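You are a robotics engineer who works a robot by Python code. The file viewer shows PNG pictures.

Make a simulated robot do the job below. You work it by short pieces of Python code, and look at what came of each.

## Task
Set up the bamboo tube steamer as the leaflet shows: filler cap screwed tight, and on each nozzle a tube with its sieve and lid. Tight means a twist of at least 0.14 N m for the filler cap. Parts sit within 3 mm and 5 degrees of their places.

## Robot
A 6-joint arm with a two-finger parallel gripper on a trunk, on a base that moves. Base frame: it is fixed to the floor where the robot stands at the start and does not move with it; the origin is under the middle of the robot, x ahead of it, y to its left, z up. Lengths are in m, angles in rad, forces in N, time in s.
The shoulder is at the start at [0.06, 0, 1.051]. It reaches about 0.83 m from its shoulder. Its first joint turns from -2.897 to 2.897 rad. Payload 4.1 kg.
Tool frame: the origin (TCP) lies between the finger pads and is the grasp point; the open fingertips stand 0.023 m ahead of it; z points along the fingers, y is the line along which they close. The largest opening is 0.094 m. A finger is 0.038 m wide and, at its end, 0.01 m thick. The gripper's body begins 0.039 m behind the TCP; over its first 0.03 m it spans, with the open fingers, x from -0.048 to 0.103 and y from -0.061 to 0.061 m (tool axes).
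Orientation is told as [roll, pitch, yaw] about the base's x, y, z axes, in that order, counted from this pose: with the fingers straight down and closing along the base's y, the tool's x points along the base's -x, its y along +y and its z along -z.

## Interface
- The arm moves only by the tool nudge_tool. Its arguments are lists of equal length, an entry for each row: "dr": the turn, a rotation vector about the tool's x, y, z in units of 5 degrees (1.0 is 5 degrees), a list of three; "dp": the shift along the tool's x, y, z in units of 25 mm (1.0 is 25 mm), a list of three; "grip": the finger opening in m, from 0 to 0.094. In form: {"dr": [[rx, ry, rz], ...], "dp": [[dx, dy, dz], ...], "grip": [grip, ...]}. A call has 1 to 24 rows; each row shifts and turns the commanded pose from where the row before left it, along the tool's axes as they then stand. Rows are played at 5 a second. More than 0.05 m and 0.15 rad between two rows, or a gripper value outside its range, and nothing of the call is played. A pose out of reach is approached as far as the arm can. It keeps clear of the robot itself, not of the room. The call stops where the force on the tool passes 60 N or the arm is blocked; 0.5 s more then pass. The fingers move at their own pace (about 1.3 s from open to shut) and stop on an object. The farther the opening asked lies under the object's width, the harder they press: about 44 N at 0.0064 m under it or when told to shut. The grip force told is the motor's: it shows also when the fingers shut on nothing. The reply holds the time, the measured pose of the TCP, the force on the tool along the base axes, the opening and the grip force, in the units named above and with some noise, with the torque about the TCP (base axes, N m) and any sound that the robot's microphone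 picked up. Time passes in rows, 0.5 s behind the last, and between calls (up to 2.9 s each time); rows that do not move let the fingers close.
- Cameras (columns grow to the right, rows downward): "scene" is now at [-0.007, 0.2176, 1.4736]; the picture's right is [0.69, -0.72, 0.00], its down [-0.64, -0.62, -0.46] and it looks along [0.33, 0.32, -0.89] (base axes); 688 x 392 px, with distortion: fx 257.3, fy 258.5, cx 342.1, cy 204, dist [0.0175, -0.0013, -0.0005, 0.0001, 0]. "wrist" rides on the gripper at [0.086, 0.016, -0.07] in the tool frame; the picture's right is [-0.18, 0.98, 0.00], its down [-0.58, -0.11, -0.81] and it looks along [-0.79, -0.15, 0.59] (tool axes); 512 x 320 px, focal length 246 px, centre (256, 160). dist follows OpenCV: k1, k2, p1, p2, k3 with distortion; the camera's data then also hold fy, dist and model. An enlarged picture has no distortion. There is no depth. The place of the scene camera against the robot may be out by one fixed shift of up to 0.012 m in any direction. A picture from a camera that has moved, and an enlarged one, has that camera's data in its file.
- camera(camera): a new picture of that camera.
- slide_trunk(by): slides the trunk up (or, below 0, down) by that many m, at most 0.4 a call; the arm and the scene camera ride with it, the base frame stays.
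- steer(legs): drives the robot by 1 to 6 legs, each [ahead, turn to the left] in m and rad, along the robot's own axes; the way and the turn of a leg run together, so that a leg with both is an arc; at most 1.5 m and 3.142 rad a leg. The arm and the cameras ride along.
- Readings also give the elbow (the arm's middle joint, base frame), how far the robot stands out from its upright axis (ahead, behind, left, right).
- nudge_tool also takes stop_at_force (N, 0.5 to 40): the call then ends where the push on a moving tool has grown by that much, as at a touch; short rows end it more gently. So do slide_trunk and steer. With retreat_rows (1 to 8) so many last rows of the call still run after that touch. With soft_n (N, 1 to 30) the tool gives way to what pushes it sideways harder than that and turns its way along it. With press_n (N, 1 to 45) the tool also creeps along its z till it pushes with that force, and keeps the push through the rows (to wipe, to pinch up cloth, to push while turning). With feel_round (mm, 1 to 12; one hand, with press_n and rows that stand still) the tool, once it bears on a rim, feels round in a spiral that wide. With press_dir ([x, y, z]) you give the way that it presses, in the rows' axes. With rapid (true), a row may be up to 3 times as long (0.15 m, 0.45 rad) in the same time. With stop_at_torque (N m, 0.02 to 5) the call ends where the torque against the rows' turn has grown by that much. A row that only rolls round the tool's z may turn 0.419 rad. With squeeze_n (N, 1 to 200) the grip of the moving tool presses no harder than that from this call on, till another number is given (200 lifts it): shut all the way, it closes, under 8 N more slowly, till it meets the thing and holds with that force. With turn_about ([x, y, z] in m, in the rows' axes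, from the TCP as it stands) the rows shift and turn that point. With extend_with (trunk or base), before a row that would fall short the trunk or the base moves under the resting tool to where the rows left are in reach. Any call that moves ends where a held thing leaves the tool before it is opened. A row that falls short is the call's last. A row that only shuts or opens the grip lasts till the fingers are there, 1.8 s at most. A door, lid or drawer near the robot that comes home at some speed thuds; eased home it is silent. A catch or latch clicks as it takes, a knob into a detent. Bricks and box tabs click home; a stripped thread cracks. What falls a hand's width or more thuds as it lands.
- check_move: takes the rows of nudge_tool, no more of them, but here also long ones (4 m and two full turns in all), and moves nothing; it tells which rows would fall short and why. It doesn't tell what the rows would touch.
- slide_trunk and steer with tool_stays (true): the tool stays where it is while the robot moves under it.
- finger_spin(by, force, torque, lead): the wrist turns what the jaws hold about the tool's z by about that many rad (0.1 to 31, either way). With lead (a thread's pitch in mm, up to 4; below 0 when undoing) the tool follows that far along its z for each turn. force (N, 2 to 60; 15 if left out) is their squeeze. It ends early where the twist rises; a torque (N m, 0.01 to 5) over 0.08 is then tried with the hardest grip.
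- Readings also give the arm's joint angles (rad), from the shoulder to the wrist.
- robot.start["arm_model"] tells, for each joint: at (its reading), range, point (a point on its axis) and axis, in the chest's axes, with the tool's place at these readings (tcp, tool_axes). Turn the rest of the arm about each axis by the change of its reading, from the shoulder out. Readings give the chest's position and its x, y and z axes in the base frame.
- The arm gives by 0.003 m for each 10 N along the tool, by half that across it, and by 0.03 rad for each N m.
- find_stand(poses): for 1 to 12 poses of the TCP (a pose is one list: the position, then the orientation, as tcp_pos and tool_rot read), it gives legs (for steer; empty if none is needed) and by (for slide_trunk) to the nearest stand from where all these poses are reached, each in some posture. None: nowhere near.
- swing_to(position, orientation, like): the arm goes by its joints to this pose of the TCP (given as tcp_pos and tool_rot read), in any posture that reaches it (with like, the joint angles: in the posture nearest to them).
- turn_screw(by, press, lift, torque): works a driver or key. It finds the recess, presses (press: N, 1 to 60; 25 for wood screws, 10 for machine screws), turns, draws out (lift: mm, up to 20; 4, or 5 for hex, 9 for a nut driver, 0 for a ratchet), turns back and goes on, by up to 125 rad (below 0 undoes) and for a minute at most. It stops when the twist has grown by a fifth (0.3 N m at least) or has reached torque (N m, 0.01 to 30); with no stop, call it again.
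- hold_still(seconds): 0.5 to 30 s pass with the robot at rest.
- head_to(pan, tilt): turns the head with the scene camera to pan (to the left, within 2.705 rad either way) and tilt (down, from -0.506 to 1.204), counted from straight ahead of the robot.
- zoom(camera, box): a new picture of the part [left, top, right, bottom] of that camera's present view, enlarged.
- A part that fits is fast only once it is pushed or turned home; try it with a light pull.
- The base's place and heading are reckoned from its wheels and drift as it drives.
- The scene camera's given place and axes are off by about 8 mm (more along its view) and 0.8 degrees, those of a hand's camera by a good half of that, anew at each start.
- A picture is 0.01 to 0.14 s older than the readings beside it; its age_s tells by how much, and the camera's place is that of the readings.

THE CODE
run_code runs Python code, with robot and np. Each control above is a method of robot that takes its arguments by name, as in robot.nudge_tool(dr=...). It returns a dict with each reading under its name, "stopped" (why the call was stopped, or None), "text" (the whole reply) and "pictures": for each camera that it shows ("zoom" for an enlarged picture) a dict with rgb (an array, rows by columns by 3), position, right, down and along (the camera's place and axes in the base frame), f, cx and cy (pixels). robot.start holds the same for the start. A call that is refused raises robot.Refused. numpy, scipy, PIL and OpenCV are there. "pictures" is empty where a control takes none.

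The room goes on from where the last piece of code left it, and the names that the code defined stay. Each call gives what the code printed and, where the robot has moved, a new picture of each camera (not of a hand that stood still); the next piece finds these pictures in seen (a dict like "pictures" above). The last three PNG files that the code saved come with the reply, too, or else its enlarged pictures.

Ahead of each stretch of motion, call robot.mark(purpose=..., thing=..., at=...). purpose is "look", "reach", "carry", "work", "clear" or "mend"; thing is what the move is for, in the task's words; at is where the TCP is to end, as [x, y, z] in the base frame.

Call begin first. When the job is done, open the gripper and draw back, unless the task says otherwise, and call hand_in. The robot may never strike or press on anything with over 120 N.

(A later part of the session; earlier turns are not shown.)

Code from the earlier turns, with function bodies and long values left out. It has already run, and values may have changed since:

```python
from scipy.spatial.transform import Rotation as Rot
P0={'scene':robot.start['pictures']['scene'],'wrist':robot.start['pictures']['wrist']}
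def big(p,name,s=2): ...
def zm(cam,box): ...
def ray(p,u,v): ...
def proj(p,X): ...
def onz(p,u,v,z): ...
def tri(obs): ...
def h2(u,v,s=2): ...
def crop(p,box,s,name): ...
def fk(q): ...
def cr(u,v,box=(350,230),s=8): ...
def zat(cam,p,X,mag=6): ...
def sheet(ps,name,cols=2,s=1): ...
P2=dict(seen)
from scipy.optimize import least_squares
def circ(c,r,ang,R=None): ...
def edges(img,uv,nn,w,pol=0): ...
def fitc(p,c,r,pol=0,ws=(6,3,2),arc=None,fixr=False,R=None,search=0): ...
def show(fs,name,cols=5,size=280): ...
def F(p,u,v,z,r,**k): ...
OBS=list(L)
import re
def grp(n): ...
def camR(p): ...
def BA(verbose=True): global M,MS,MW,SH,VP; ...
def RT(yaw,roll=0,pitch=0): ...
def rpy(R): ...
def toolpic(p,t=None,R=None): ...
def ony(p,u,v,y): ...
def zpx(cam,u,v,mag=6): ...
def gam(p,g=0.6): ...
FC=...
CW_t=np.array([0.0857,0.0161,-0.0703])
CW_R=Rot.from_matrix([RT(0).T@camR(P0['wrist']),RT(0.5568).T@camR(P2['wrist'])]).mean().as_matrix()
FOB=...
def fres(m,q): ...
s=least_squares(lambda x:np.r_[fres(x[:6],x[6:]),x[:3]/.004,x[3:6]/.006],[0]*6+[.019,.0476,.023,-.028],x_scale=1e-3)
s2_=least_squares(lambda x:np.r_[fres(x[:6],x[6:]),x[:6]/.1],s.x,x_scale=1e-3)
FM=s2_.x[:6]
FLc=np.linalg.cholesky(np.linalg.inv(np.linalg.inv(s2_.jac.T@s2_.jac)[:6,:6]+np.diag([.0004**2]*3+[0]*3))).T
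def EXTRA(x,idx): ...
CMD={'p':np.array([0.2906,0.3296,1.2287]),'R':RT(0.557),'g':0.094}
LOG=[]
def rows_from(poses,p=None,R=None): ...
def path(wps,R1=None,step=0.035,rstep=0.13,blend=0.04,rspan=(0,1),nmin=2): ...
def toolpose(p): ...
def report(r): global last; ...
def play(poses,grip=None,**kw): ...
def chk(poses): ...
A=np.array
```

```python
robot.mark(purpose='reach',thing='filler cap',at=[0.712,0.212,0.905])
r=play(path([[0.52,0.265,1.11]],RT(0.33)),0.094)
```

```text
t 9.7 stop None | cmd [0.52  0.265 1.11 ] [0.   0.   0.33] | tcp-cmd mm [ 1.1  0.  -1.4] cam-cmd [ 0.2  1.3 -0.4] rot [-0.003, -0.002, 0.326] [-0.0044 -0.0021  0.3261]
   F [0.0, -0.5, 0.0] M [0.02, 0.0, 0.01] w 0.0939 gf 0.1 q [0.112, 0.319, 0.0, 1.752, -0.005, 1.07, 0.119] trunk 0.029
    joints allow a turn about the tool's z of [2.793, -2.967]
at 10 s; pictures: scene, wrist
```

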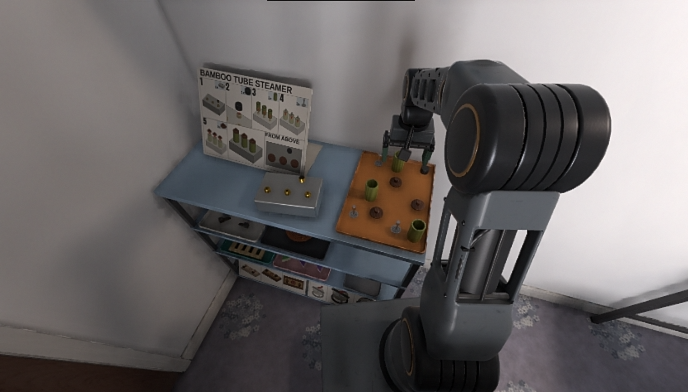

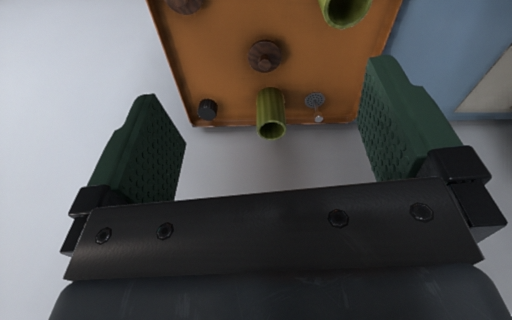

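```python
def cal(p,cam=None):
    cam=cam or p.get('cam');q=dict(p);R=camR(p);m=MW if cam=='wrist' else MS
    o=np.array(p['position'])+R@m[:3]
    if cam=='scene': o=o+Rot.from_rotvec([0,0,.557]).apply(SH)
    R=R@Rot.from_rotvec(m[3:]).as_matrix();q['position']=o;q['right'],q['down'],q['along']=R.T;return q
FT={'n':(0.0029,dict(pol=1,ws=(3,2,2),search=10)),'neck':(0.0074,dict(pol=1,ws=(3,2,2),search=10)),'disc':(0.015,dict(ws=(5,3,2),search=12)),'in':(0.0168,dict(pol=1,ws=(5,3,2),search=12)),
'lid':(0.0215,dict(arc=[(-100,-30),(30,100)],ws=(5,3,2),search=10)),'cap':(0.0135,dict(arc=(-100,100),ws=(5,3,2),search=12))}
def zfor(cam,X,r):
    p=cal(robot.camera(camera=cam)['pictures'][cam],cam);uv=proj(p,circ(X,r,np.linspace(0,6.28,20)));H,W=p['rgb'].shape[:2]
    mag=min(6,H/(np.ptp(uv[:,1])*1.25+10),W/(np.ptp(uv[:,0])*1.25+10))
    return zat(cam,p,X,max(mag,1.05))
def meas(view,names,add=True,**kw):
    cam='wrist' if view[0]=='w' else 'scene';out=[]
    for n in names:
        r,k=FT[re.sub(r'[ABC123]$','',n)];k=dict(k,**kw);z=zfor(cam,M[n],r);u,v=proj(cal(z),M[n])[0]
        f=fitc(z,onz(z,u,v,M[n][2]),r,**k);out.append((view,n,f))
        print(view,n,'d mm',np.round((onz(cal(z),*f['uv'],M[n][2])-M[n])[:2]*1e3,1),'r %.4f frac %.2f rms %.2f'%(f['r'],f['frac'],f['rms']))
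    if add:
        OBS[:]=[o for o in OBS if not(o[0]==view and o[1] in names)]+out
    return out
def sh(o,name='fit.png',**k): show([(v+n,f) for v,n,f in o],name,**k)
o=meas('w3',['cap','inA','discA','lidA'])+meas('s2',['cap','inB','discA'],search=0,ws=(3,2,2))
sh(o);BA()
W3={'cap':zat('wrist',cal(seen['wrist'],'wrist'),M['cap'],4)};big(W3['cap'],'w3.png')
```

```text
w3 cap d mm [-0.9  0.6] r 0.0136 frac 0.81 rms 0.25
w3 inA d mm [-1.2  0.6] r 0.0171 frac 0.87 rms 0.24
w3 discA d mm [-0.8  0.6] r 0.0152 frac 0.95 rms 0.17
w3 lidA d mm [-1.4  0.5] r 0.0216 frac 0.96 rms 0.33
s2 cap d mm [-0.1  0.2] r 0.0144 frac 0.69 rms 0.43
s2 inB d mm [0.5 0.1] r 0.0166 frac 0.85 rms 0.28
s2 discA d mm [0.9 0.2] r 0.0149 frac 0.97 rms 0.08
w [-0.0028  0.0029  0.0023  0.0055 -0.0002  0.0026] +- [0.0005 0.0008 0.0014 0.0027 0.0027 0.0016]
s [ 0.0017 -0.0012 -0.0081 -0.0019 -0.0108 -0.006 ] +- [0.0025 0.0038 0.0048 0.0029 0.003  0.0024]
sh [ 0.0023 -0.0013  0.0043] +- [0.0028 0.0025 0.0053]
odo [ 0.0004 -0.0003 -0.0045] +- [0.0013 0.0016 0.0017]
s0 [ 0.     -0.      0.0005  0.0005  0.     -0.0001]
s2 [ 0.      0.     -0.0004 -0.0005  0.0002  0.0003]
w0 [ 0.      0.     -0.      0.0001  0.0001  0.    ]
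w2 [-0.0002  0.0001 -0.0001  0.     -0.0002 -0.0001]
w3 [ 0.0001 -0.0001  0.     -0.0001  0.0001  0.    ]
cap [0.7106 0.2131 0.8975] r 0.0137 +- [0.0028 0.0014 0.0028]
discA [0.675  0.3764 0.8796] r 0.0150 +- [0.0025 0.0015 0.0026]
discB [0.4292 0.3633 0.8796] r 0.0150 +- [0.0015 0.0011 0.0026]
discC [0.4375 0.222  0.8796] r 0.0150 +- [0.0015 0.001  0.0026]
inA [0.6815 0.3073 0.9465] r 0.0169 +- [0.0026 0.0013 0.0024]
inB [0.5184 0.3423 0.9465] r 0.0169 +- [0.0018 0.0011 0.0024]
inC [0.4379 0.1653 0.9465] r 0.0169 +- [0.0015 0.0011 0.0024]
lidA [0.61   0.2868 0.8896] r 0.0216 +- [0.0021 0.0012 0.0026]
lidB [0.4618 0.2979 0.8896] r 0.0216 +- [0.0015 0.001  0.0026]
lidC [0.5499 0.1892 0.8896] r 0.0216 +- [0.0019 0.0012 0.0026]
n1 [0.3528 0.6311 0.9471] r 0.0029 +- [0.0017 0.0026 0.0029]
n2 [0.3735 0.5688 0.9471] r 0.0029 +- [0.0017 0.0022 0.0029]
n3 [0.3942 0.5066 0.9471] r 0.0029 +- [0.0017 0.0018 0.0029]
neck [0.4379 0.5545 0.9504] r 0.0076 +- [0.0025 0.0027 0.0037]
rms [0.1768 0.2719 0.5736]
at 10 s; pictures: fit.png, w3.png
```

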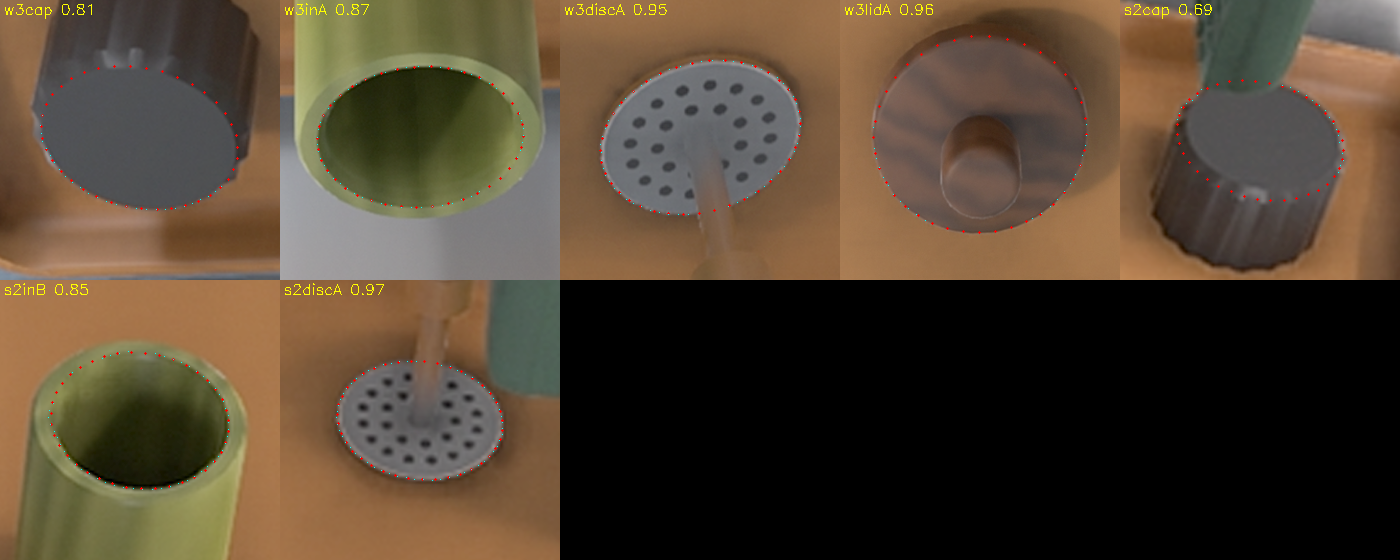

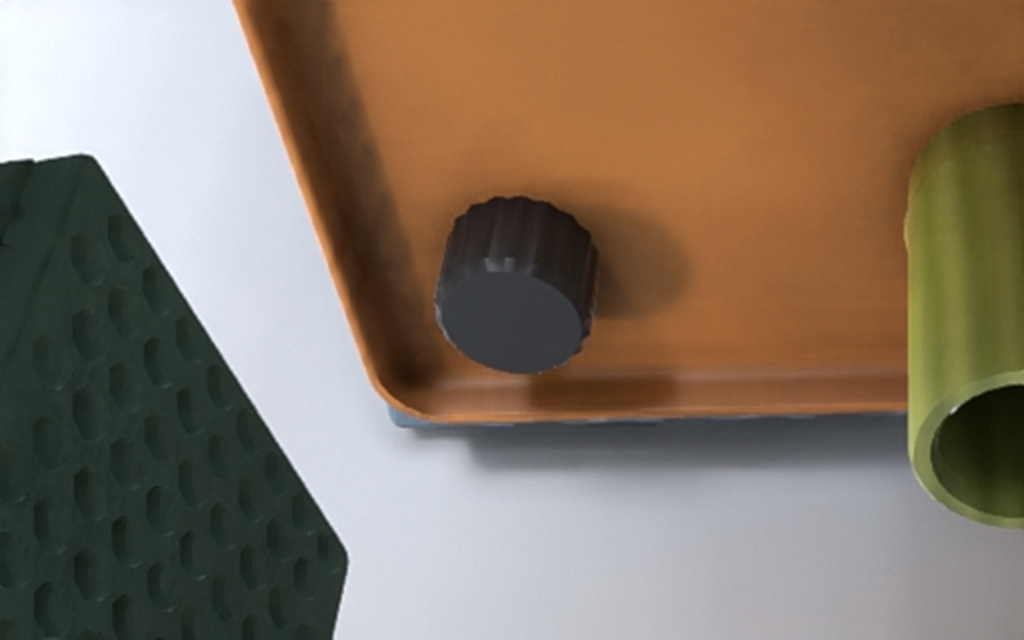

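```python
OBS[:]=[o for o in OBS if not(o[0]=='s2' and o[1]=='cap')]
BA(False);print(M['cap'])
c=cal(W3['cap']);nn=A([np.cos(.175),np.sin(.175),0]);tt=A([-nn[1],nn[0],0])
for nm,u,v,z in [('shelf corner',396,427,0.873),('shelf back',650,421,0.873),('rim right',320,245,0.887),('rim right2',238,5,0.887),('rim back',600,421,0.887),('rim back2',880,412,0.887),('cap foot',515,196,0.8765)]:
    X=onz(c,u/2,v/2,z);print(nm,X,(X-M['cap'])@nn,(X-M['cap'])@tt)
```

```text
[0.7109 0.213  0.8975]
shelf corner [0.7695 0.1835 0.873 ] 0.052564671381685635 -0.039291898215395846
shelf back [0.7596 0.2395 0.873 ] 0.05258712739660391 0.01761131647779787
rim right [0.7054 0.1755 0.887 ] -0.011918168935158967 -0.036039196132180866
rim right2 [0.6532 0.1667 0.887 ] -0.06487786313220548 -0.03552068001330903
rim back [0.7464 0.2296 0.887 ] 0.037888281383930945 0.010124179876403072
rim back2 [0.7354 0.288  0.887 ] 0.03720051173068943 0.06959510360995401
cap foot [0.6971 0.2115 0.8765] -0.01384553840439479 0.0008563941720299701
at 10 s; pictures: none, as the robot has not moved
```

```python
WK=zm('scene',[385,235,500,300]);WK['cam']='scene';WK2=zm('scene',[520,262,635,327]);WK2['cam']='scene'
WK3=zm('scene',[185,255,300,320]);WK3['cam']='scene';WK4=zm('scene',[345,100,460,190]);WK4['cam']='scene'
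sheet([WK,WK2,WK3,WK4],'wk.png')
```

```text
at 10 s; pictures: wk.png
```

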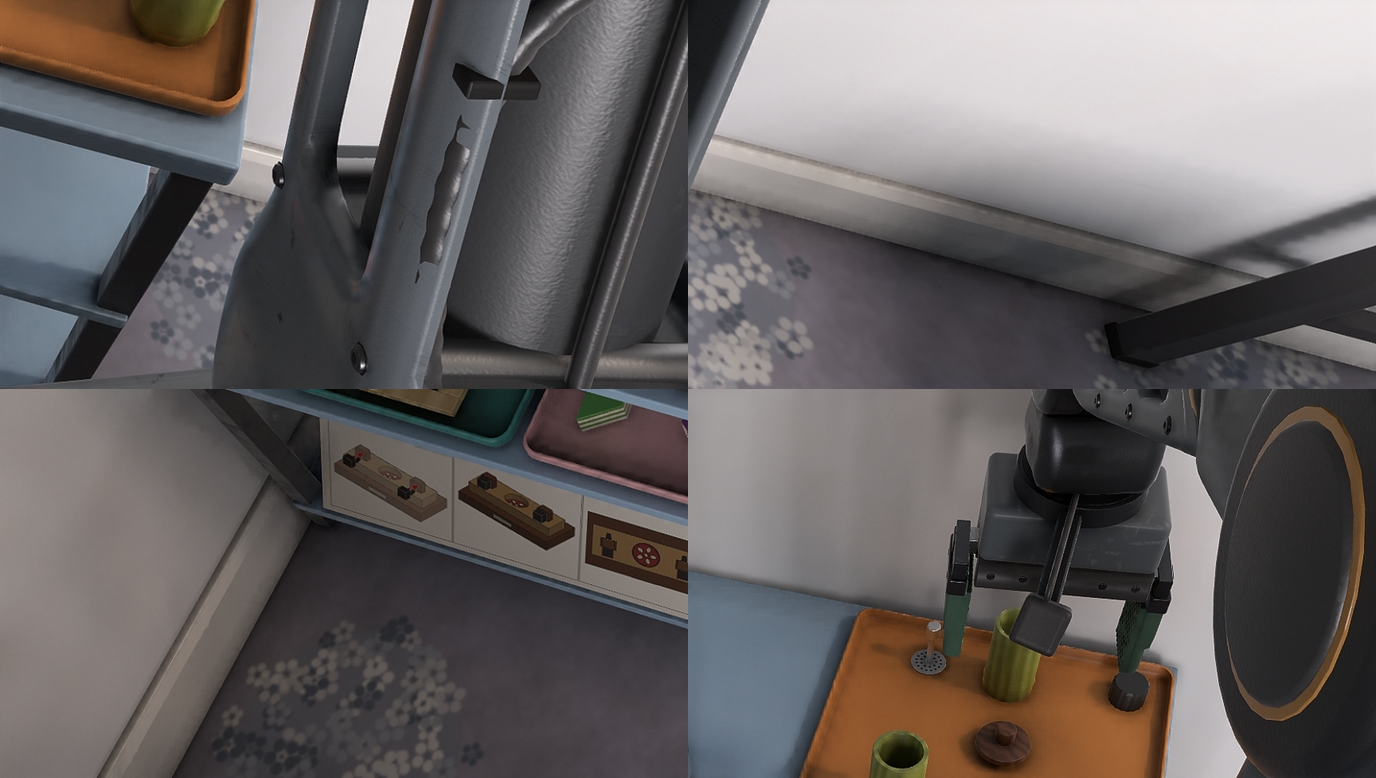

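```python
for p,u,v in [(WK,262,202),(WK,222,192),(WK2,4,189),(WK2,1140-688,307)]:
    X=onz(cal(p),u,v,0);print(X,(X-M['cap'])@nn,(X-M['cap'])@tt)
```

```text
[ 0.8037 -0.0168  0.    ] 0.05144459998217493 -0.2424942502544878
[ 0.7955  0.0242 -0.    ] 0.050483088145801186 -0.20064859643818952
[ 0.898 -0.536  0.   ] 0.053907816413396765 -0.7701269389906716
[ 0.971  -0.9284  0.    ] 0.05741748265110252 -1.1692531259466847
at 10 s; pictures: none, as the robot has not moved
```

```python
r=play(path([[0.69,0.215,1.02],[0.706,0.212,0.95]],RT(0.178),step=0.03),0.042)
o=meas('w4',['cap']);sh(o);BA()
```

```text
t 12.3 stop None | cmd [0.706 0.212 0.95 ] [0.    0.    0.178] | tcp-cmd mm [ 0.  -3.9  0.3] cam-cmd [-0.5 -1.9  0.6] rot [0.001, 0.001, 0.175] [0.0006 0.0032 0.1745]
   F [0.0, 1.2, -0.3] M [0.0, -0.01, -0.02] w 0.0421 gf 0.1 q [0.33, 1.051, 0.0, 1.011, 0.002, 1.082, 0.049] trunk 0.029
    joints allow a turn about the tool's z of [2.967, -2.967]
code12:53: RuntimeWarning: Mean of empty slice.
  return dict(p=p,c=c,r=r,uv=proj(p,c)[0],e=e[ok][inl],n=n[ok][inl],ang=ang[ok][inl],frac=inl.sum()/len(ang),rms=float(np.sqrt((s.fun[inl]**2).mean())),R=R)
numpy/_core/_methods.py:144: RuntimeWarning: invalid value encountered in scalar divide
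  ret = ret.dtype.type(ret / rcount)
w4 cap d mm [1.7 0.8] r 0.0137 frac 0.00 rms nan
w [-0.0029  0.0026  0.0024  0.0038  0.0003  0.0025] +- [0.0005 0.0008 0.0013 0.0023 0.0022 0.0016]
s [ 0.0015 -0.0006 -0.008  -0.0005 -0.0108 -0.0065] +- [0.0025 0.0037 0.0048 0.0026 0.0026 0.0022]
sh [ 0.0025 -0.0017  0.0041] +- [0.0027 0.0025 0.0053]
odo [ 0.0005  0.0001 -0.0047] +- [0.0012 0.0016 0.0017]
s0 [-0.     -0.      0.0005  0.0003 -0.0002 -0.    ]
s2 [ 0.      0.     -0.0004 -0.0002  0.0003  0.0002]
w0 [ 0.      0.      0.0001  0.0001  0.0001 -0.    ]
w2 [-0.0002  0.0001 -0.      0.     -0.0002 -0.0001]
w3 [ 0.0005  0.0001  0.0002 -0.0001 -0.0001  0.0002]
w4 [-0.0004 -0.0003 -0.0004 -0.      0.0001 -0.    ]
cap [0.7116 0.2135 0.8979] r 0.0136 +- [0.0019 0.0009 0.0022]
discA [0.6759 0.377  0.8798] r 0.0150 +- [0.002  0.0012 0.0023]
discB [0.4298 0.3637 0.8798] r 0.0150 +- [0.0013 0.001  0.0023]
discC [0.4381 0.2224 0.8798] r 0.0150 +- [0.0013 0.0008 0.0023]
inA [0.6824 0.3077 0.9468] r 0.0169 +- [0.0022 0.0009 0.0022]
inB [0.5189 0.3427 0.9468] r 0.0169 +- [0.0016 0.0009 0.0022]
inC [0.4384 0.1657 0.9468] r 0.0169 +- [0.0014 0.0009 0.0022]
lidA [0.6108 0.2872 0.8898] r 0.0216 +- [0.0017 0.0009 0.0022]
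lidB [0.4624 0.2982 0.8898] r 0.0216 +- [0.0013 0.0009 0.0022]
lidC [0.5506 0.1896 0.8898] r 0.0216 +- [0.0016 0.0008 0.0022]
n1 [0.3531 0.6312 0.9475] r 0.0029 +- [0.0015 0.0024 0.0026]
n2 [0.3738 0.569  0.9475] r 0.0029 +- [0.0016 0.002  0.0026]
n3 [0.3946 0.5068 0.9475] r 0.0029 +- [0.0015 0.0017 0.0026]
neck [0.4382 0.5546 0.951 ] r 0.0076 +- [0.0023 0.0026 0.0035]
rms [0.1573 0.2444 0.499 ]
at 13 s; pictures: scene, wrist, fit.png
```

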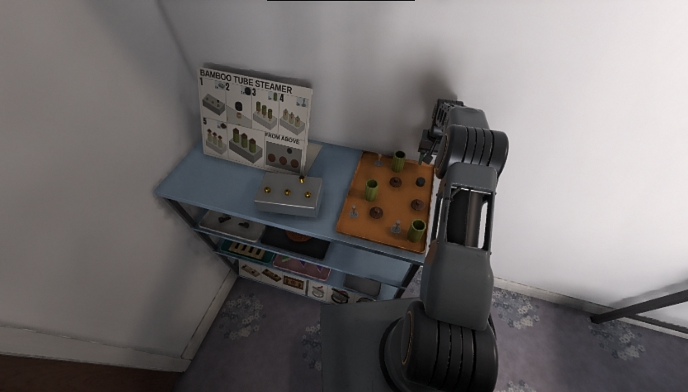

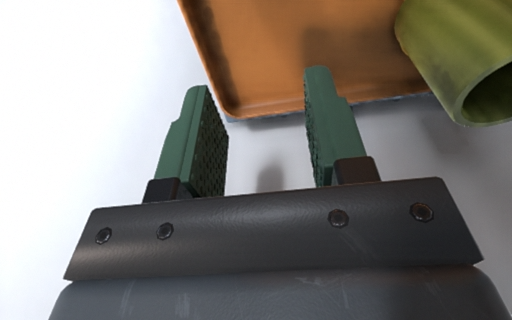

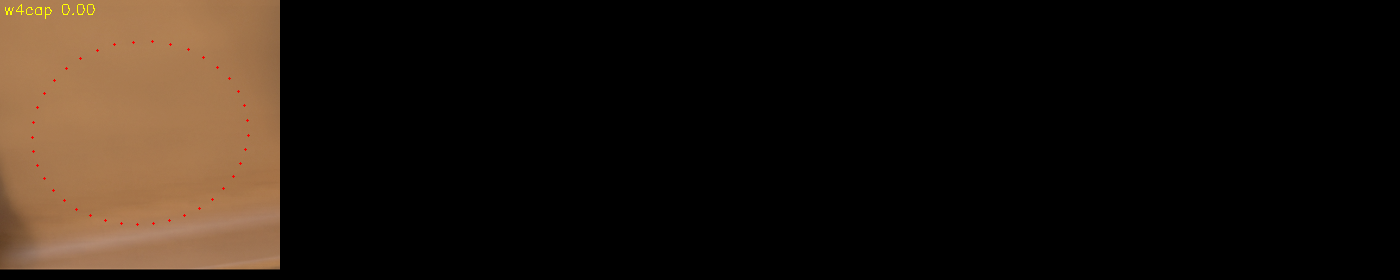

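```python
OBS[:]=[o for o in OBS if o[0]!='w4'];BA(False)
print(last['text'])
T4=zat('scene',cal(seen['scene'],'scene'),[0.62,0.24,0.9]);big(T4,'t4.png')
o=meas('s2',['inA','inB','inC','discA','discB','discC','lidA','lidB','lidC','n1','n2','n3'],add=False);sh(o,cols=6,size=220)
```

```text
time_s: 12.3
tcp_pos: [0.706, 0.2081, 0.9503]
tool_rot: [0.001, 0.001, 0.175]
contact_force: [0.0, 1.2, -0.3]
moment: [0.0, -0.01, -0.02]
gripper_width: 0.0421
gripper_force: 0.1
joint angles: [0.33, 1.051, 0.0, 1.011, 0.002, 1.082, 0.049]
elbow: [0.4003, 0.1369, 1.2538]
joints allow a turn about the tool's z of: [2.967, -2.967]
trunk travel left (down, up): [-0.561, 0.029]
robot x, y, heading: [0.0706, 0.0432, 0.557]
stands out: [0.681, 0.261, 0.276, 0.268]
chest position: [0.0689, 0.0413, 1.1297]
chest axes: [[0.8494, 0.5278, -0.0002], [-0.5278, 0.8494, 0.0], [0.0001, 0.0001, 1.0]]
head pan, tilt: [-0.099, 0.949]
s2 inA d mm [1.2 0.1] r 0.0167 frac 0.94 rms 0.20
s2 inB d mm [0.7 0.2] r 0.0166 frac 0.85 rms 0.28
s2 inC d mm [0.7 0.1] r 0.0166 frac 0.97 rms 0.25
s2 discA d mm [1.  0.2] r 0.0148 frac 0.96 rms 0.10
s2 discB d mm [0.8 0.4] r 0.0147 frac 1.00 rms 0.12
s2 discC d mm [0.7 0.2] r 0.0148 frac 0.98 rms 0.16
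s2 lidA d mm [1.  0.2] r 0.0212 frac 1.00 rms 0.34
s2 lidB d mm [0.8 0.3] r 0.0212 frac 1.00 rms 0.17
s2 lidC d mm [ 1.1 -0.1] r 0.0214 frac 0.92 rms 0.35
s2 n1 d mm [0.6 0.5] r 0.0029 frac 1.00 rms 0.05
s2 n2 d mm [0.8 0.6] r 0.0028 frac 1.00 rms 0.05
s2 n3 d mm [0.6 0.4] r 0.0029 frac 1.00 rms 0.04
at 13 s; pictures: t4.png, fit.png
```

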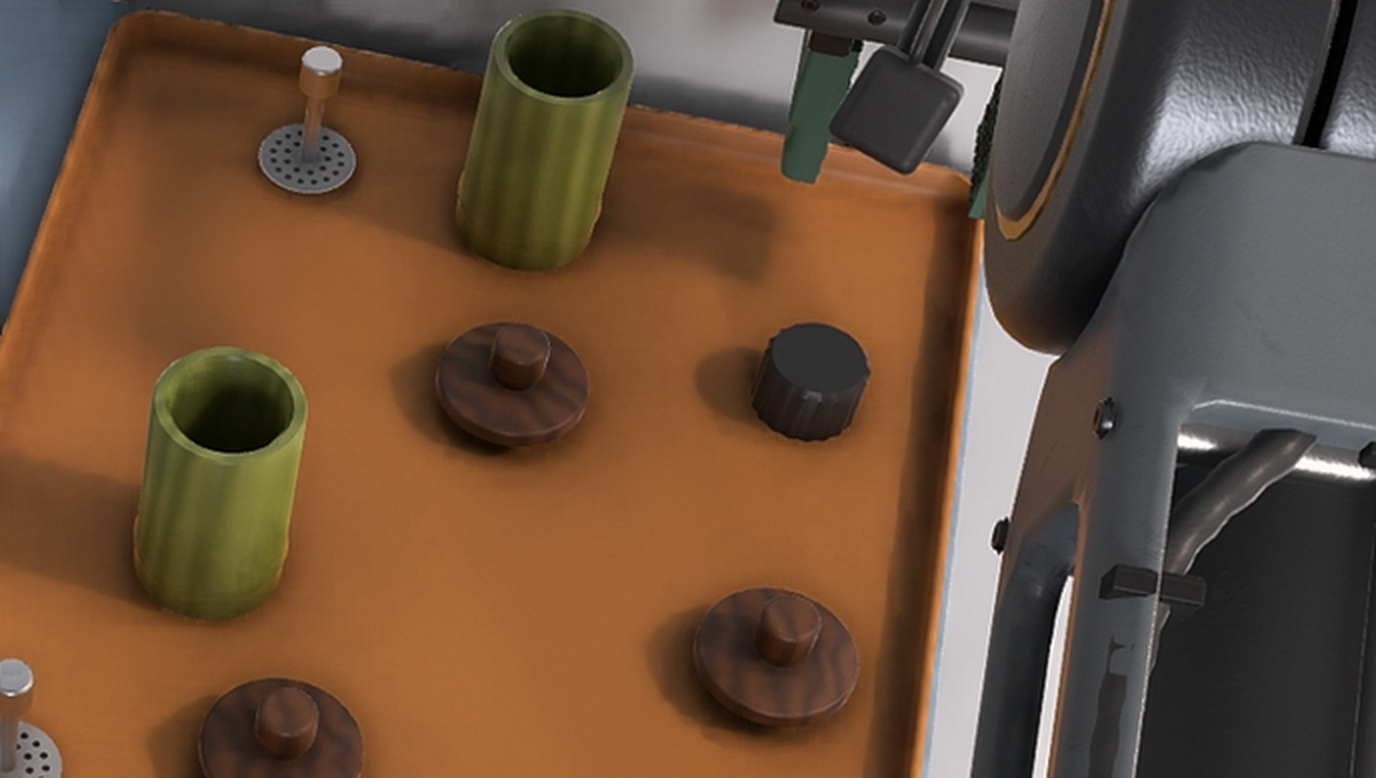

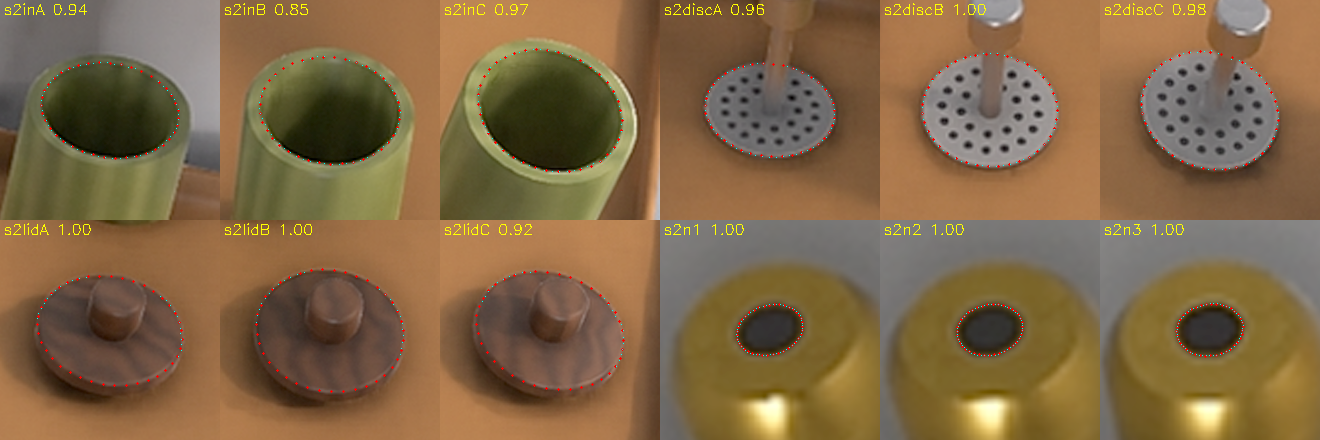

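```python
OBS+=[('s4',n,f) for _,n,f in o]
f=F(T4,819/2,357/2,0.898,0.0135,arc=(-100,100),ws=(2,2));OBS.append(('s4','cap1',f));BA(False);print(M['cap1'],f['r'],f['frac'])
c=M['cap1']
robot.mark(purpose='reach',thing='filler cap',at=[c[0],c[1],0.906])
r=play(path([[c[0],c[1],0.94]],RT(0.178),step=0.025),0.046)
o=[('s4','cap1',f)]+meas('w5',['cap1']);sh(o);BA()
```

```text
[0.6488 0.2093 0.8971] 0.014419726319432594 0.9552238805970149
t 14.0 stop None | cmd [0.6488 0.2093 0.94  ] [0.    0.    0.178] | tcp-cmd mm [ 0.2 -1.9  0.5] cam-cmd [ 0.3 -2.1 -0.9] rot [-0.001, -0.001, 0.175] [0.0024 0.0005 0.1741]
   F [-0.2, 0.3, 0.7] M [0.01, -0.02, 0.02] w 0.0461 gf 0.0 q [0.309, 0.878, 0.0, 1.379, 0.002, 0.885, 0.072] trunk 0.029
    joints allow a turn about the tool's z of [2.793, -2.967]
w5 cap1 d mm [ 0.9 -1.8] r 0.0133 frac 0.72 rms 0.37
w [-0.0026  0.0029  0.0023  0.006  -0.0022  0.0024] +- [0.0005 0.0008 0.0013 0.0023 0.0024 0.0016]
s [ 0.0015 -0.0022 -0.0086 -0.0028 -0.01   -0.0054] +- [0.0024 0.0036 0.0049 0.0025 0.0026 0.0021]
sh [ 0.0006 -0.0011  0.0047] +- [0.0025 0.0023 0.0054]
odo [ 0.     -0.0008 -0.0054] +- [0.0012 0.0015 0.0016]
s0 [-0.      0.      0.0005  0.0004 -0.0001  0.0001]
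s2 [ 0.0001  0.0001 -0.0002 -0.0003  0.0001  0.0001]
s4 [-0.     -0.0001 -0.0001 -0.      0.0002 -0.    ]
w0 [ 0.     -0.0001 -0.      0.      0.0001 -0.0001]
w2 [-0.0004  0.0002 -0.      0.0002 -0.0001 -0.0002]
w3 [ 0.0008 -0.0006 -0.0002 -0.0004 -0.0001  0.0001]
w5 [-0.0003  0.0005  0.0002  0.0001  0.      0.0001]
cap [0.714  0.2116 0.8945] r 0.0137 +- [0.0022 0.0011 0.0022]
cap1 [0.6514 0.2081 0.8945] r 0.0137 +- [0.0018 0.0009 0.0022]
discA [0.677  0.3759 0.8774] r 0.0151 +- [0.0022 0.0012 0.0023]
discB [0.43   0.3632 0.8774] r 0.0151 +- [0.0014 0.001  0.0023]
discC [0.4382 0.2211 0.8774] r 0.0151 +- [0.0013 0.0008 0.0023]
inA [0.6836 0.3065 0.9448] r 0.0170 +- [0.0023 0.001  0.0022]
inB [0.5196 0.342  0.9448] r 0.0170 +- [0.0017 0.001  0.0022]
inC [0.4386 0.1642 0.9448] r 0.0170 +- [0.0014 0.0009 0.0022]
lidA [0.6118 0.286  0.8874] r 0.0217 +- [0.0018 0.0009 0.0022]
lidB [0.4629 0.2973 0.8874] r 0.0217 +- [0.0014 0.0009 0.0022]
lidC [0.5513 0.1879 0.8874] r 0.0217 +- [0.0017 0.0009 0.0022]
n1 [0.3537 0.6326 0.9449] r 0.0029 +- [0.0016 0.0023 0.0026]
n2 [0.3745 0.57   0.9449] r 0.0029 +- [0.0016 0.002  0.0026]
n3 [0.3952 0.5074 0.9449] r 0.0029 +- [0.0016 0.0017 0.0026]
neck [0.4391 0.5554 0.9484] r 0.0076 +- [0.0024 0.0025 0.0035]
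rms [0.1714 0.2407 0.54  ]
  big s4 cap1 [ 0.3906 -0.1225 -2.2939]
at 14 s; pictures: scene, wrist, fit.png
```

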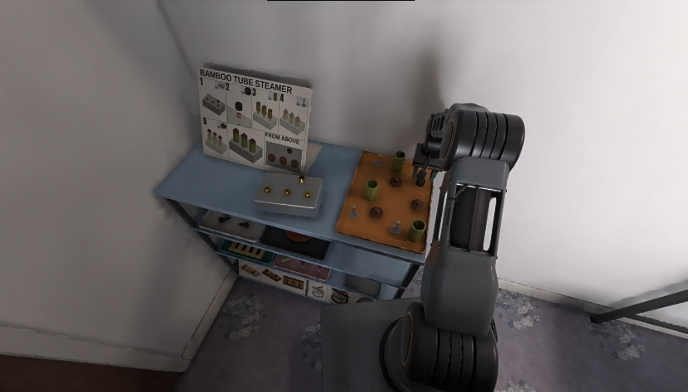

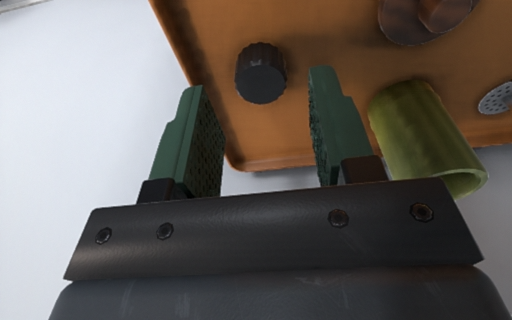

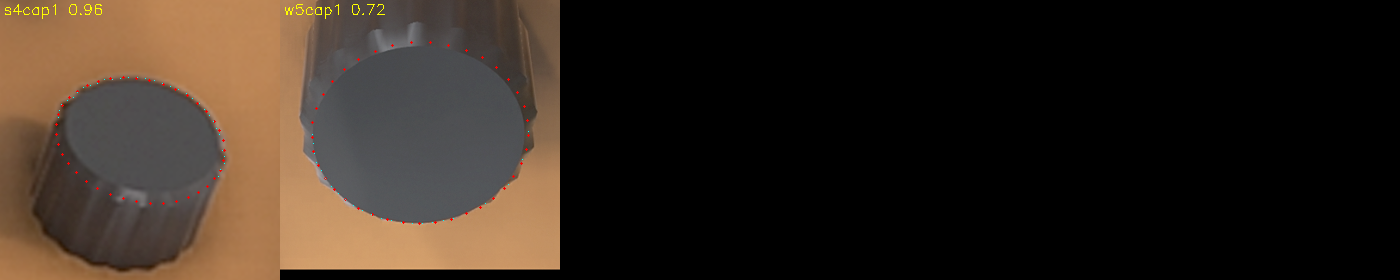

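```python
def refit(v,n,r=None,**k):
    i=[j for j,o in enumerate(OBS) if o[0]==v and o[1]==n][0];f=OBS[i][2]
    c=k.pop('c',f['c']);g=fitc(f['p'],c,r or f['r'],**k);OBS[i]=(v,n,g);print(v,n,g['c'],round(g['r'],5),round(g['frac'],2));return OBS[i]
o=[refit('w5','cap1',0.0131,ws=(3,2,1.5)),refit('s4','cap1',0.013,c=onz(T4,819/2,356/2,0.898),ws=(1.5,1),fixr=True),refit('w3','cap',0.0133,ws=(1.5,1)),refit('w0','cap',0.0128,ws=(1.5,1)),refit('s0','cap',0.0127,ws=(1.5,1))]
sh(o);BA()
def rel(f,z):
    """world offset from the TCP to a circle seen in this wrist picture, the circle being dz above the TCP"""
    p=cal(f['p'],'wrist');pc,Rc=toolpose(f['p']);return onz(p,*f['uv'],pc[2]+z)-pc
print(rel(o[0][2],M['cap1'][2]-0.94))
```

```text
w5 cap1 [0.6467 0.2101 0.8971] 0.01302 0.92
s4 cap1 [0.6446 0.2026 0.898 ] 0.013 0.97
w3 cap [0.7103 0.2153 0.8963] 0.01348 0.85
w0 cap [0.6896 0.2165 0.912 ] 0.01297 0.84
s0 cap [0.6836 0.2113 0.912 ] 0.01291 0.91
w [-0.0026  0.003   0.0023  0.0066 -0.0021  0.0025] +- [0.0005 0.0008 0.0013 0.0023 0.0024 0.0016]
s [ 0.0017 -0.0025 -0.0085 -0.0033 -0.0102 -0.0051] +- [0.0024 0.0036 0.0049 0.0025 0.0026 0.0021]
sh [ 0.0006 -0.001   0.0047] +- [0.0025 0.0023 0.0054]
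odo [-0.0001 -0.001  -0.0051] +- [0.0012 0.0015 0.0016]
s0 [-0.      0.      0.0005  0.0005 -0.0001 -0.0001]
s2 [ 0.0001  0.0001 -0.0003 -0.0003  0.0001  0.0002]
s4 [-0.     -0.0001 -0.0001 -0.0001  0.0002  0.    ]
w0 [ 0.     -0.0001 -0.0001  0.      0.0001  0.    ]
w2 [-0.0005  0.0002 -0.0001  0.0003 -0.     -0.0003]
w3 [ 0.0005 -0.0007 -0.0003 -0.0004  0.0001  0.    ]
w5 [-0.      0.0006  0.0003  0.0001 -0.      0.0001]
cap [0.7131 0.2114 0.8949] r 0.0134 +- [0.0022 0.0011 0.0022]
cap1 [0.6518 0.208  0.8949] r 0.0134 +- [0.0018 0.0009 0.0022]
discA [0.6764 0.3758 0.8775] r 0.0151 +- [0.0022 0.0012 0.0023]
discB [0.4297 0.3631 0.8775] r 0.0151 +- [0.0013 0.001  0.0023]
discC [0.4379 0.2211 0.8775] r 0.0151 +- [0.0013 0.0008 0.0023]
inA [0.683  0.3064 0.9448] r 0.0170 +- [0.0023 0.001  0.0022]
inB [0.5192 0.3419 0.9448] r 0.0170 +- [0.0017 0.001  0.0022]
inC [0.4383 0.1641 0.9448] r 0.0170 +- [0.0014 0.0009 0.0022]
lidA [0.6112 0.2859 0.8875] r 0.0217 +- [0.0018 0.0009 0.0022]
lidB [0.4625 0.2973 0.8875] r 0.0217 +- [0.0014 0.0009 0.0022]
lidC [0.5508 0.1878 0.8875] r 0.0217 +- [0.0017 0.0009 0.0022]
n1 [0.3534 0.6324 0.9449] r 0.0029 +- [0.0016 0.0023 0.0026]
n2 [0.3742 0.5699 0.9449] r 0.0029 +- [0.0016 0.002  0.0026]
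n3 [0.395  0.5073 0.9449] r 0.0029 +- [0.0016 0.0017 0.0026]
neck [0.4388 0.5552 0.9484] r 0.0076 +- [0.0024 0.0025 0.0035]
rms [0.1646 0.2363 0.4611]
[ 0.0031  0.0001 -0.0451]
at 14 s; pictures: fit.png
```

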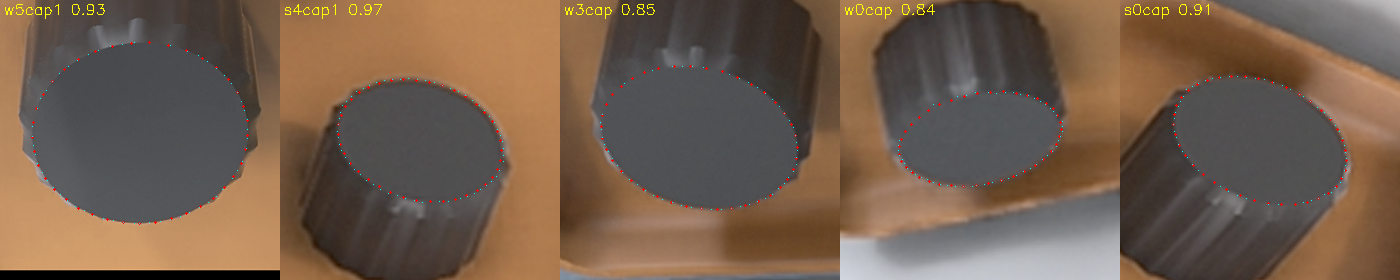

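```python
FT['cap']=(0.0133,dict(ws=(4,2,1.5),search=25))
CMD['p']=A([0.649,0.2074,0.9398]);CMD['R']=RT(0.1742)
r=play(path([[0.6518,0.2076,0.904]],step=0.015),0.04,stop_at_force=8)
o=meas('w6',['cap1']);sh(o);BA()
f5=[f for v,n,f in OBS if v=='w5'][0];f6=o[0][2]
for z in (0.892,0.895,0.898): print(z,rel(f5,z-0.9398)+A([0.649,0.2074,0.9398]),rel(f6,z-0.904)+CMD['p'])
```

```text
t 15.9 stop None | cmd [0.6518 0.2076 0.904 ] [0.     0.     0.1742] | tcp-cmd mm [0.4 1.1 0.6] cam-cmd [0.2 2.7 0.2] rot [-0.001, 0.001, 0.175] [0.0007 0.002  0.1746]
   F [-0.3, -0.3, -0.6] M [-0.03, 0.0, -0.03] w 0.0401 gf 0.0 q [0.307, 0.96, 0.0, 1.346, 0.002, 0.838, 0.072] trunk 0.029
    joints allow a turn about the tool's z of [2.793, -2.967]
w6 cap1 d mm [-0.2  0.6] r 0.0133 frac 0.93 rms 0.21
w [-0.0026  0.003   0.0023  0.0068 -0.0017  0.0025] +- [0.0005 0.0007 0.0013 0.0021 0.0023 0.0016]
s [ 0.0018 -0.0025 -0.0086 -0.0034 -0.0106 -0.0053] +- [0.0024 0.0036 0.0049 0.0024 0.0024 0.0021]
sh [ 0.0005 -0.0011  0.0048] +- [0.0025 0.0023 0.0054]
odo [-0.0001 -0.001  -0.0051] +- [0.0012 0.0015 0.0016]
s0 [-0.      0.      0.0005  0.0005 -0.0002 -0.0001]
s2 [ 0.      0.0001 -0.0003 -0.0003  0.0001  0.0001]
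s4 [-0.     -0.0001 -0.0001 -0.0001  0.0003  0.    ]
w0 [ 0.     -0.0001 -0.0001  0.      0.0001  0.    ]
w2 [-0.0005  0.0002 -0.0001  0.0003 -0.     -0.0002]
w3 [ 0.0005 -0.0006 -0.0003 -0.0004  0.0001  0.0001]
w5 [-0.      0.0008  0.0003  0.0001 -0.      0.0001]
w6 [-0.     -0.0003  0.0001 -0.     -0.     -0.    ]
cap [0.7133 0.2117 0.8946] r 0.0134 +- [0.002  0.001  0.0019]
cap1 [0.6519 0.2083 0.8946] r 0.0134 +- [0.0016 0.0007 0.0019]
discA [0.6765 0.3761 0.8773] r 0.0151 +- [0.0021 0.0011 0.0021]
discB [0.4297 0.3633 0.8773] r 0.0151 +- [0.0013 0.001  0.0021]
discC [0.4379 0.2212 0.8773] r 0.0151 +- [0.0013 0.0008 0.0021]
inA [0.6831 0.3067 0.9446] r 0.0170 +- [0.0022 0.0009 0.002 ]
inB [0.5192 0.3421 0.9446] r 0.0170 +- [0.0016 0.0009 0.002 ]
inC [0.4384 0.1642 0.9446] r 0.0170 +- [0.0014 0.0008 0.002 ]
lidA [0.6113 0.2861 0.8873] r 0.0217 +- [0.0017 0.0009 0.0021]
lidB [0.4625 0.2974 0.8873] r 0.0217 +- [0.0013 0.0008 0.0021]
lidC [0.5509 0.188  0.8873] r 0.0217 +- [0.0016 0.0008 0.0021]
n1 [0.3533 0.6327 0.9448] r 0.0029 +- [0.0016 0.0022 0.0024]
n2 [0.3741 0.5701 0.9448] r 0.0029 +- [0.0016 0.0019 0.0024]
n3 [0.3949 0.5075 0.9448] r 0.0029 +- [0.0015 0.0016 0.0024]
neck [0.4388 0.5555 0.9483] r 0.0076 +- [0.0023 0.0025 0.0034]
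rms [0.1588 0.2376 0.4552]
0.892 [0.6541 0.2076 0.892 ] [0.6541 0.206  0.892 ]
0.895 [0.6519 0.2075 0.895 ] [0.651 0.206 0.895]
0.898 [0.6497 0.2075 0.898 ] [0.6479 0.206  0.898 ]
at 16 s; pictures: scene, wrist, fit.png
```

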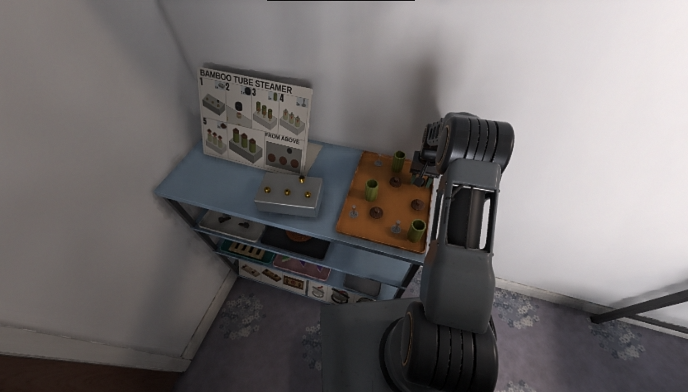

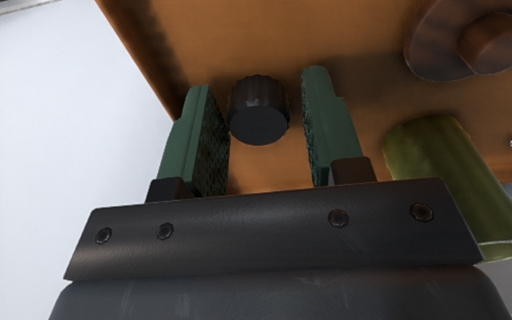

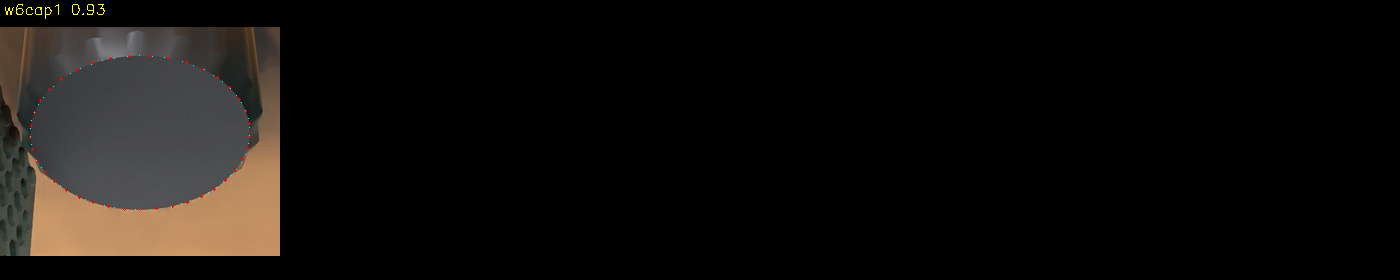

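```python
def still(n=1): return [(CMD['p'].copy(),CMD['R'].copy())]*n
def tcal(p): return toolpic(p,CW_t+CW_R@MW[:3],CW_R@Rot.from_rotvec(MW[3:]).as_matrix())
def inhand(c,r,**k):
    """fit a circle of known radius in the tool frame"""
    w=robot.camera(camera='wrist')['pictures']['wrist'];pc,Rc=toolpose(w)
    z=tcal(zfor('wrist',pc+Rc@A(c),r));f=fitc(z,c,r,**k)
    o=z['position'];f['X']=o+(f['c']-o)*r/f['r'];print('in hand',np.round(f['X']*1e3,2),'frac %.2f rms %.2f'%(f['frac'],f['rms']));return f
r=play([(CMD['p']+[0.0004,-0.0006,0],CMD['R'])]+[(CMD['p']+[0.0004,-0.0006,0],CMD['R'])]*5,0.0,squeeze_n=40)
f=inhand([0,0,0.0095],0.0134,ws=(4,2,1.5),search=25);show([('cap',f)],'fit.png',size=400,cols=1)
```

```text
t 17.6 stop None | cmd [0.6522 0.207  0.904 ] [0.     0.     0.1742] | tcp-cmd mm [ 0.4  0.3 -1.2] cam-cmd [0.  3.4 0.3] rot [-0.001, 0.001, 0.175] [0.0019 0.0007 0.1745]
   F [0.5, 0.5, -0.6] M [0.0, 0.01, 0.0] w 0.0283 gf 44.0 q [0.309, 0.96, 0.0, 1.344, 0.002, 0.838, 0.07] trunk 0.029
    mean force [-0.18, 0.27, 0.3]
    joints allow a turn about the tool's z of [2.793, -2.967]
in hand [0.52 0.08 9.71] frac 0.87 rms 0.23
at 18 s; pictures: scene, wrist, fit.png
```

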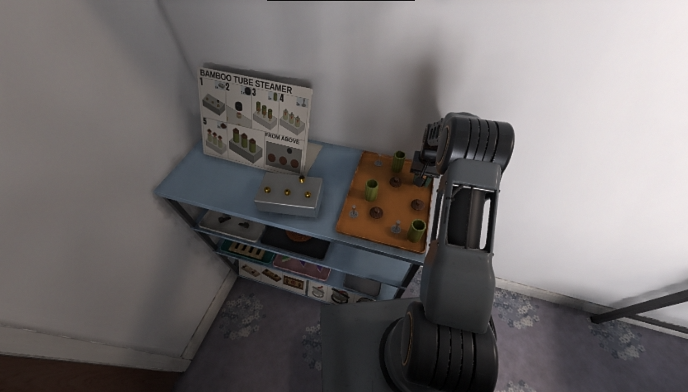

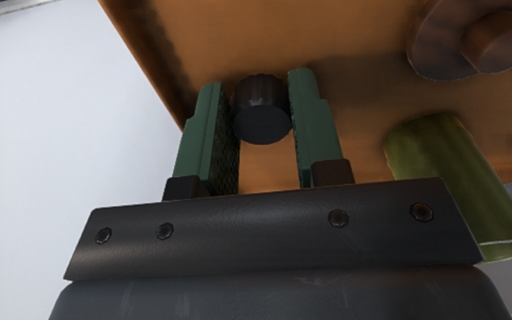

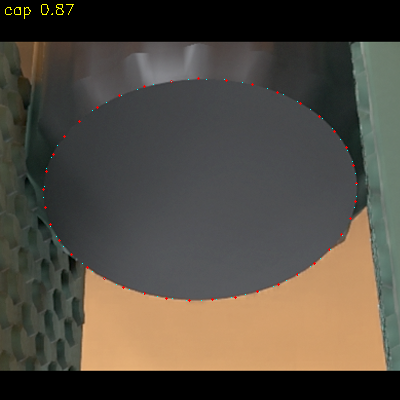

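```python
WT=tcal(seen['wrist'])
def pred(p,R,X): return proj(WT,R.T@(A(X)-A(p)))[0]
nk=M['neck']
pp=path([[0.648,0.214,1.03],[nk[0],nk[1],1.04]],RT(2.6),step=0.035,rstep=0.145,rspan=(0.1,1))
print(len(pp))
for i,(p,R) in enumerate(pp[10:],10): print(i,p,round(rpy(R)[2],2),[tuple(np.round(pred(p,R,M[k])).astype(int).tolist()) for k in ('neck','n1','n2','n3')])
chk(pp[::3])
```

```text
21
10 [0.5658 0.3482 1.0339] 1.32 [(444, 164), (517, 178), (512, 153), (507, 120)]
11 [0.5516 0.3713 1.0346] 1.47 [(402, 168), (464, 187), (462, 163), (460, 129)]
12 [0.5375 0.3943 1.0353] 1.61 [(367, 168), (421, 193), (422, 168), (424, 133)]
13 [0.5234 0.4173 1.036 ] 1.75 [(336, 164), (384, 194), (388, 168), (394, 131)]
14 [0.5093 0.4403 1.0366] 1.89 [(310, 156), (353, 193), (361, 166), (371, 125)]
15 [0.4952 0.4634 1.0373] 2.03 [(288, 143), (327, 189), (337, 159), (353, 115)]
16 [0.4811 0.4864 1.038 ] 2.17 [(271, 126), (303, 182), (319, 150), (342, 101)]
17 [0.467  0.5094 1.0387] 2.32 [(259, 103), (284, 173), (305, 137), (338, 83)]
18 [0.4529 0.5324 1.0393] 2.46 [(254, 74), (269, 161), (297, 122), (342, 61)]
19 [0.4435 0.5478 1.0398] 2.55 [(257, 51), (261, 151), (296, 110), (350, 45)]
20 [0.4388 0.5555 1.04  ] 2.6 [(260, 39), (258, 146), (296, 103), (356, 37)]
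every row is in reach
at 18 s; pictures: scene, wrist
```

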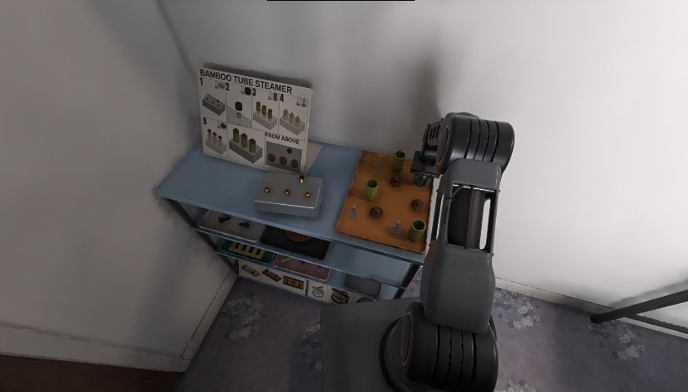

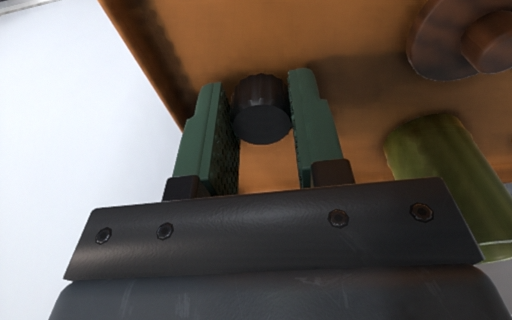

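```python
robot.mark(purpose='carry',thing='filler cap',at=[nk[0],nk[1],0.975])
CMD['p']=CMD['p']+[0,0.001,0]
r=play(path([[0.650,0.211,1.02],[0.5375,0.392,1.05]],RT(1.6),step=0.035,rstep=0.145,rspan=(0.15,1)))
o=meas('w7',['neck','n2','n3'],search=16);sh(o);BA()
```

```text
t 20.9 stop None | cmd [0.5375 0.392  1.05  ] [0.  0.  1.6] | tcp-cmd mm [-0.5 -0.8 -0.5] cam-cmd [-0.3  1.3 -0. ] rot [-0.002, -0.005, 1.601] [-0.0004 -0.0043  1.5997]
   F [1.0, 0.3, 0.8] M [0.03, 0.03, 0.0] w 0.0283 gf 43.7 q [-0.093, 0.634, 0.0, 1.45, 0.003, 1.052, -0.953] trunk 0.029
    joints allow a turn about the tool's z of [3.84, -1.92]
w7 neck d mm [ 3. -2.] r 0.0073 frac 0.85 rms 0.13
w7 n2 d mm [ 0.3 -0.4] r 0.0029 frac 1.00 rms 0.06
w7 n3 d mm [0.1 0.1] r 0.0029 frac 1.00 rms 0.06
w [-0.0026  0.003   0.0018  0.0059 -0.0014  0.0026] +- [0.0005 0.0007 0.0011 0.0019 0.0022 0.0015]
s [ 0.0016 -0.0022 -0.009  -0.0028 -0.0105 -0.0055] +- [0.0023 0.0035 0.0049 0.0023 0.0024 0.0021]
sh [ 0.0003 -0.0008  0.0047] +- [0.0024 0.0023 0.0054]
odo [-0.0002 -0.001  -0.0051] +- [0.0012 0.0015 0.0016]
s0 [-0.      0.      0.0004  0.0004 -0.0002 -0.    ]
s2 [ 0.      0.0001 -0.0002 -0.0002  0.0001  0.0001]
s4 [-0.     -0.0001 -0.0001 -0.      0.0002  0.    ]
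w0 [-0.     -0.0001 -0.0003 -0.      0.0002 -0.    ]
w2 [-0.0007  0.0003 -0.0002  0.0002  0.0001 -0.0002]
w3 [ 0.0005 -0.0005 -0.0004 -0.0004  0.0001  0.0001]
w5 [ 0.      0.0009  0.0003  0.0001 -0.      0.0001]
w6 [ 0.     -0.0003  0.0002 -0.     -0.     -0.    ]
w7 [ 0.0002 -0.0003  0.0003  0.0003  0.0001  0.    ]
cap [0.7131 0.2118 0.895 ] r 0.0134 +- [0.0017 0.0009 0.0017]
cap1 [0.6516 0.2084 0.895 ] r 0.0134 +- [0.0014 0.0007 0.0017]
discA [0.6764 0.3763 0.8774] r 0.0151 +- [0.0016 0.001  0.0017]
discB [0.4294 0.3635 0.8774] r 0.0151 +- [0.001  0.0008 0.0017]
discC [0.4376 0.2213 0.8774] r 0.0151 +- [0.001  0.0007 0.0017]
inA [0.6831 0.3069 0.9448] r 0.0170 +- [0.0017 0.0008 0.0017]
inB [0.519  0.3423 0.9448] r 0.0170 +- [0.0012 0.0008 0.0017]
inC [0.4381 0.1643 0.9448] r 0.0170 +- [0.0011 0.0008 0.0017]
lidA [0.6111 0.2863 0.8875] r 0.0217 +- [0.0014 0.0007 0.0017]
lidB [0.4623 0.2976 0.8875] r 0.0217 +- [0.0011 0.0007 0.0017]
lidC [0.5507 0.1881 0.8875] r 0.0217 +- [0.0013 0.0007 0.0017]
n1 [0.353  0.633  0.9449] r 0.0029 +- [0.0012 0.0014 0.0015]
n2 [0.3738 0.5703 0.9449] r 0.0029 +- [0.0011 0.0012 0.0015]
n3 [0.3946 0.5077 0.9449] r 0.0029 +- [0.001  0.001  0.0015]
neck [0.4402 0.5575 0.9459] r 0.0075 +- [0.001  0.0012 0.0015]
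rms [0.2283 0.2373 0.4648]
at 21 s; pictures: scene, wrist, fit.png
```

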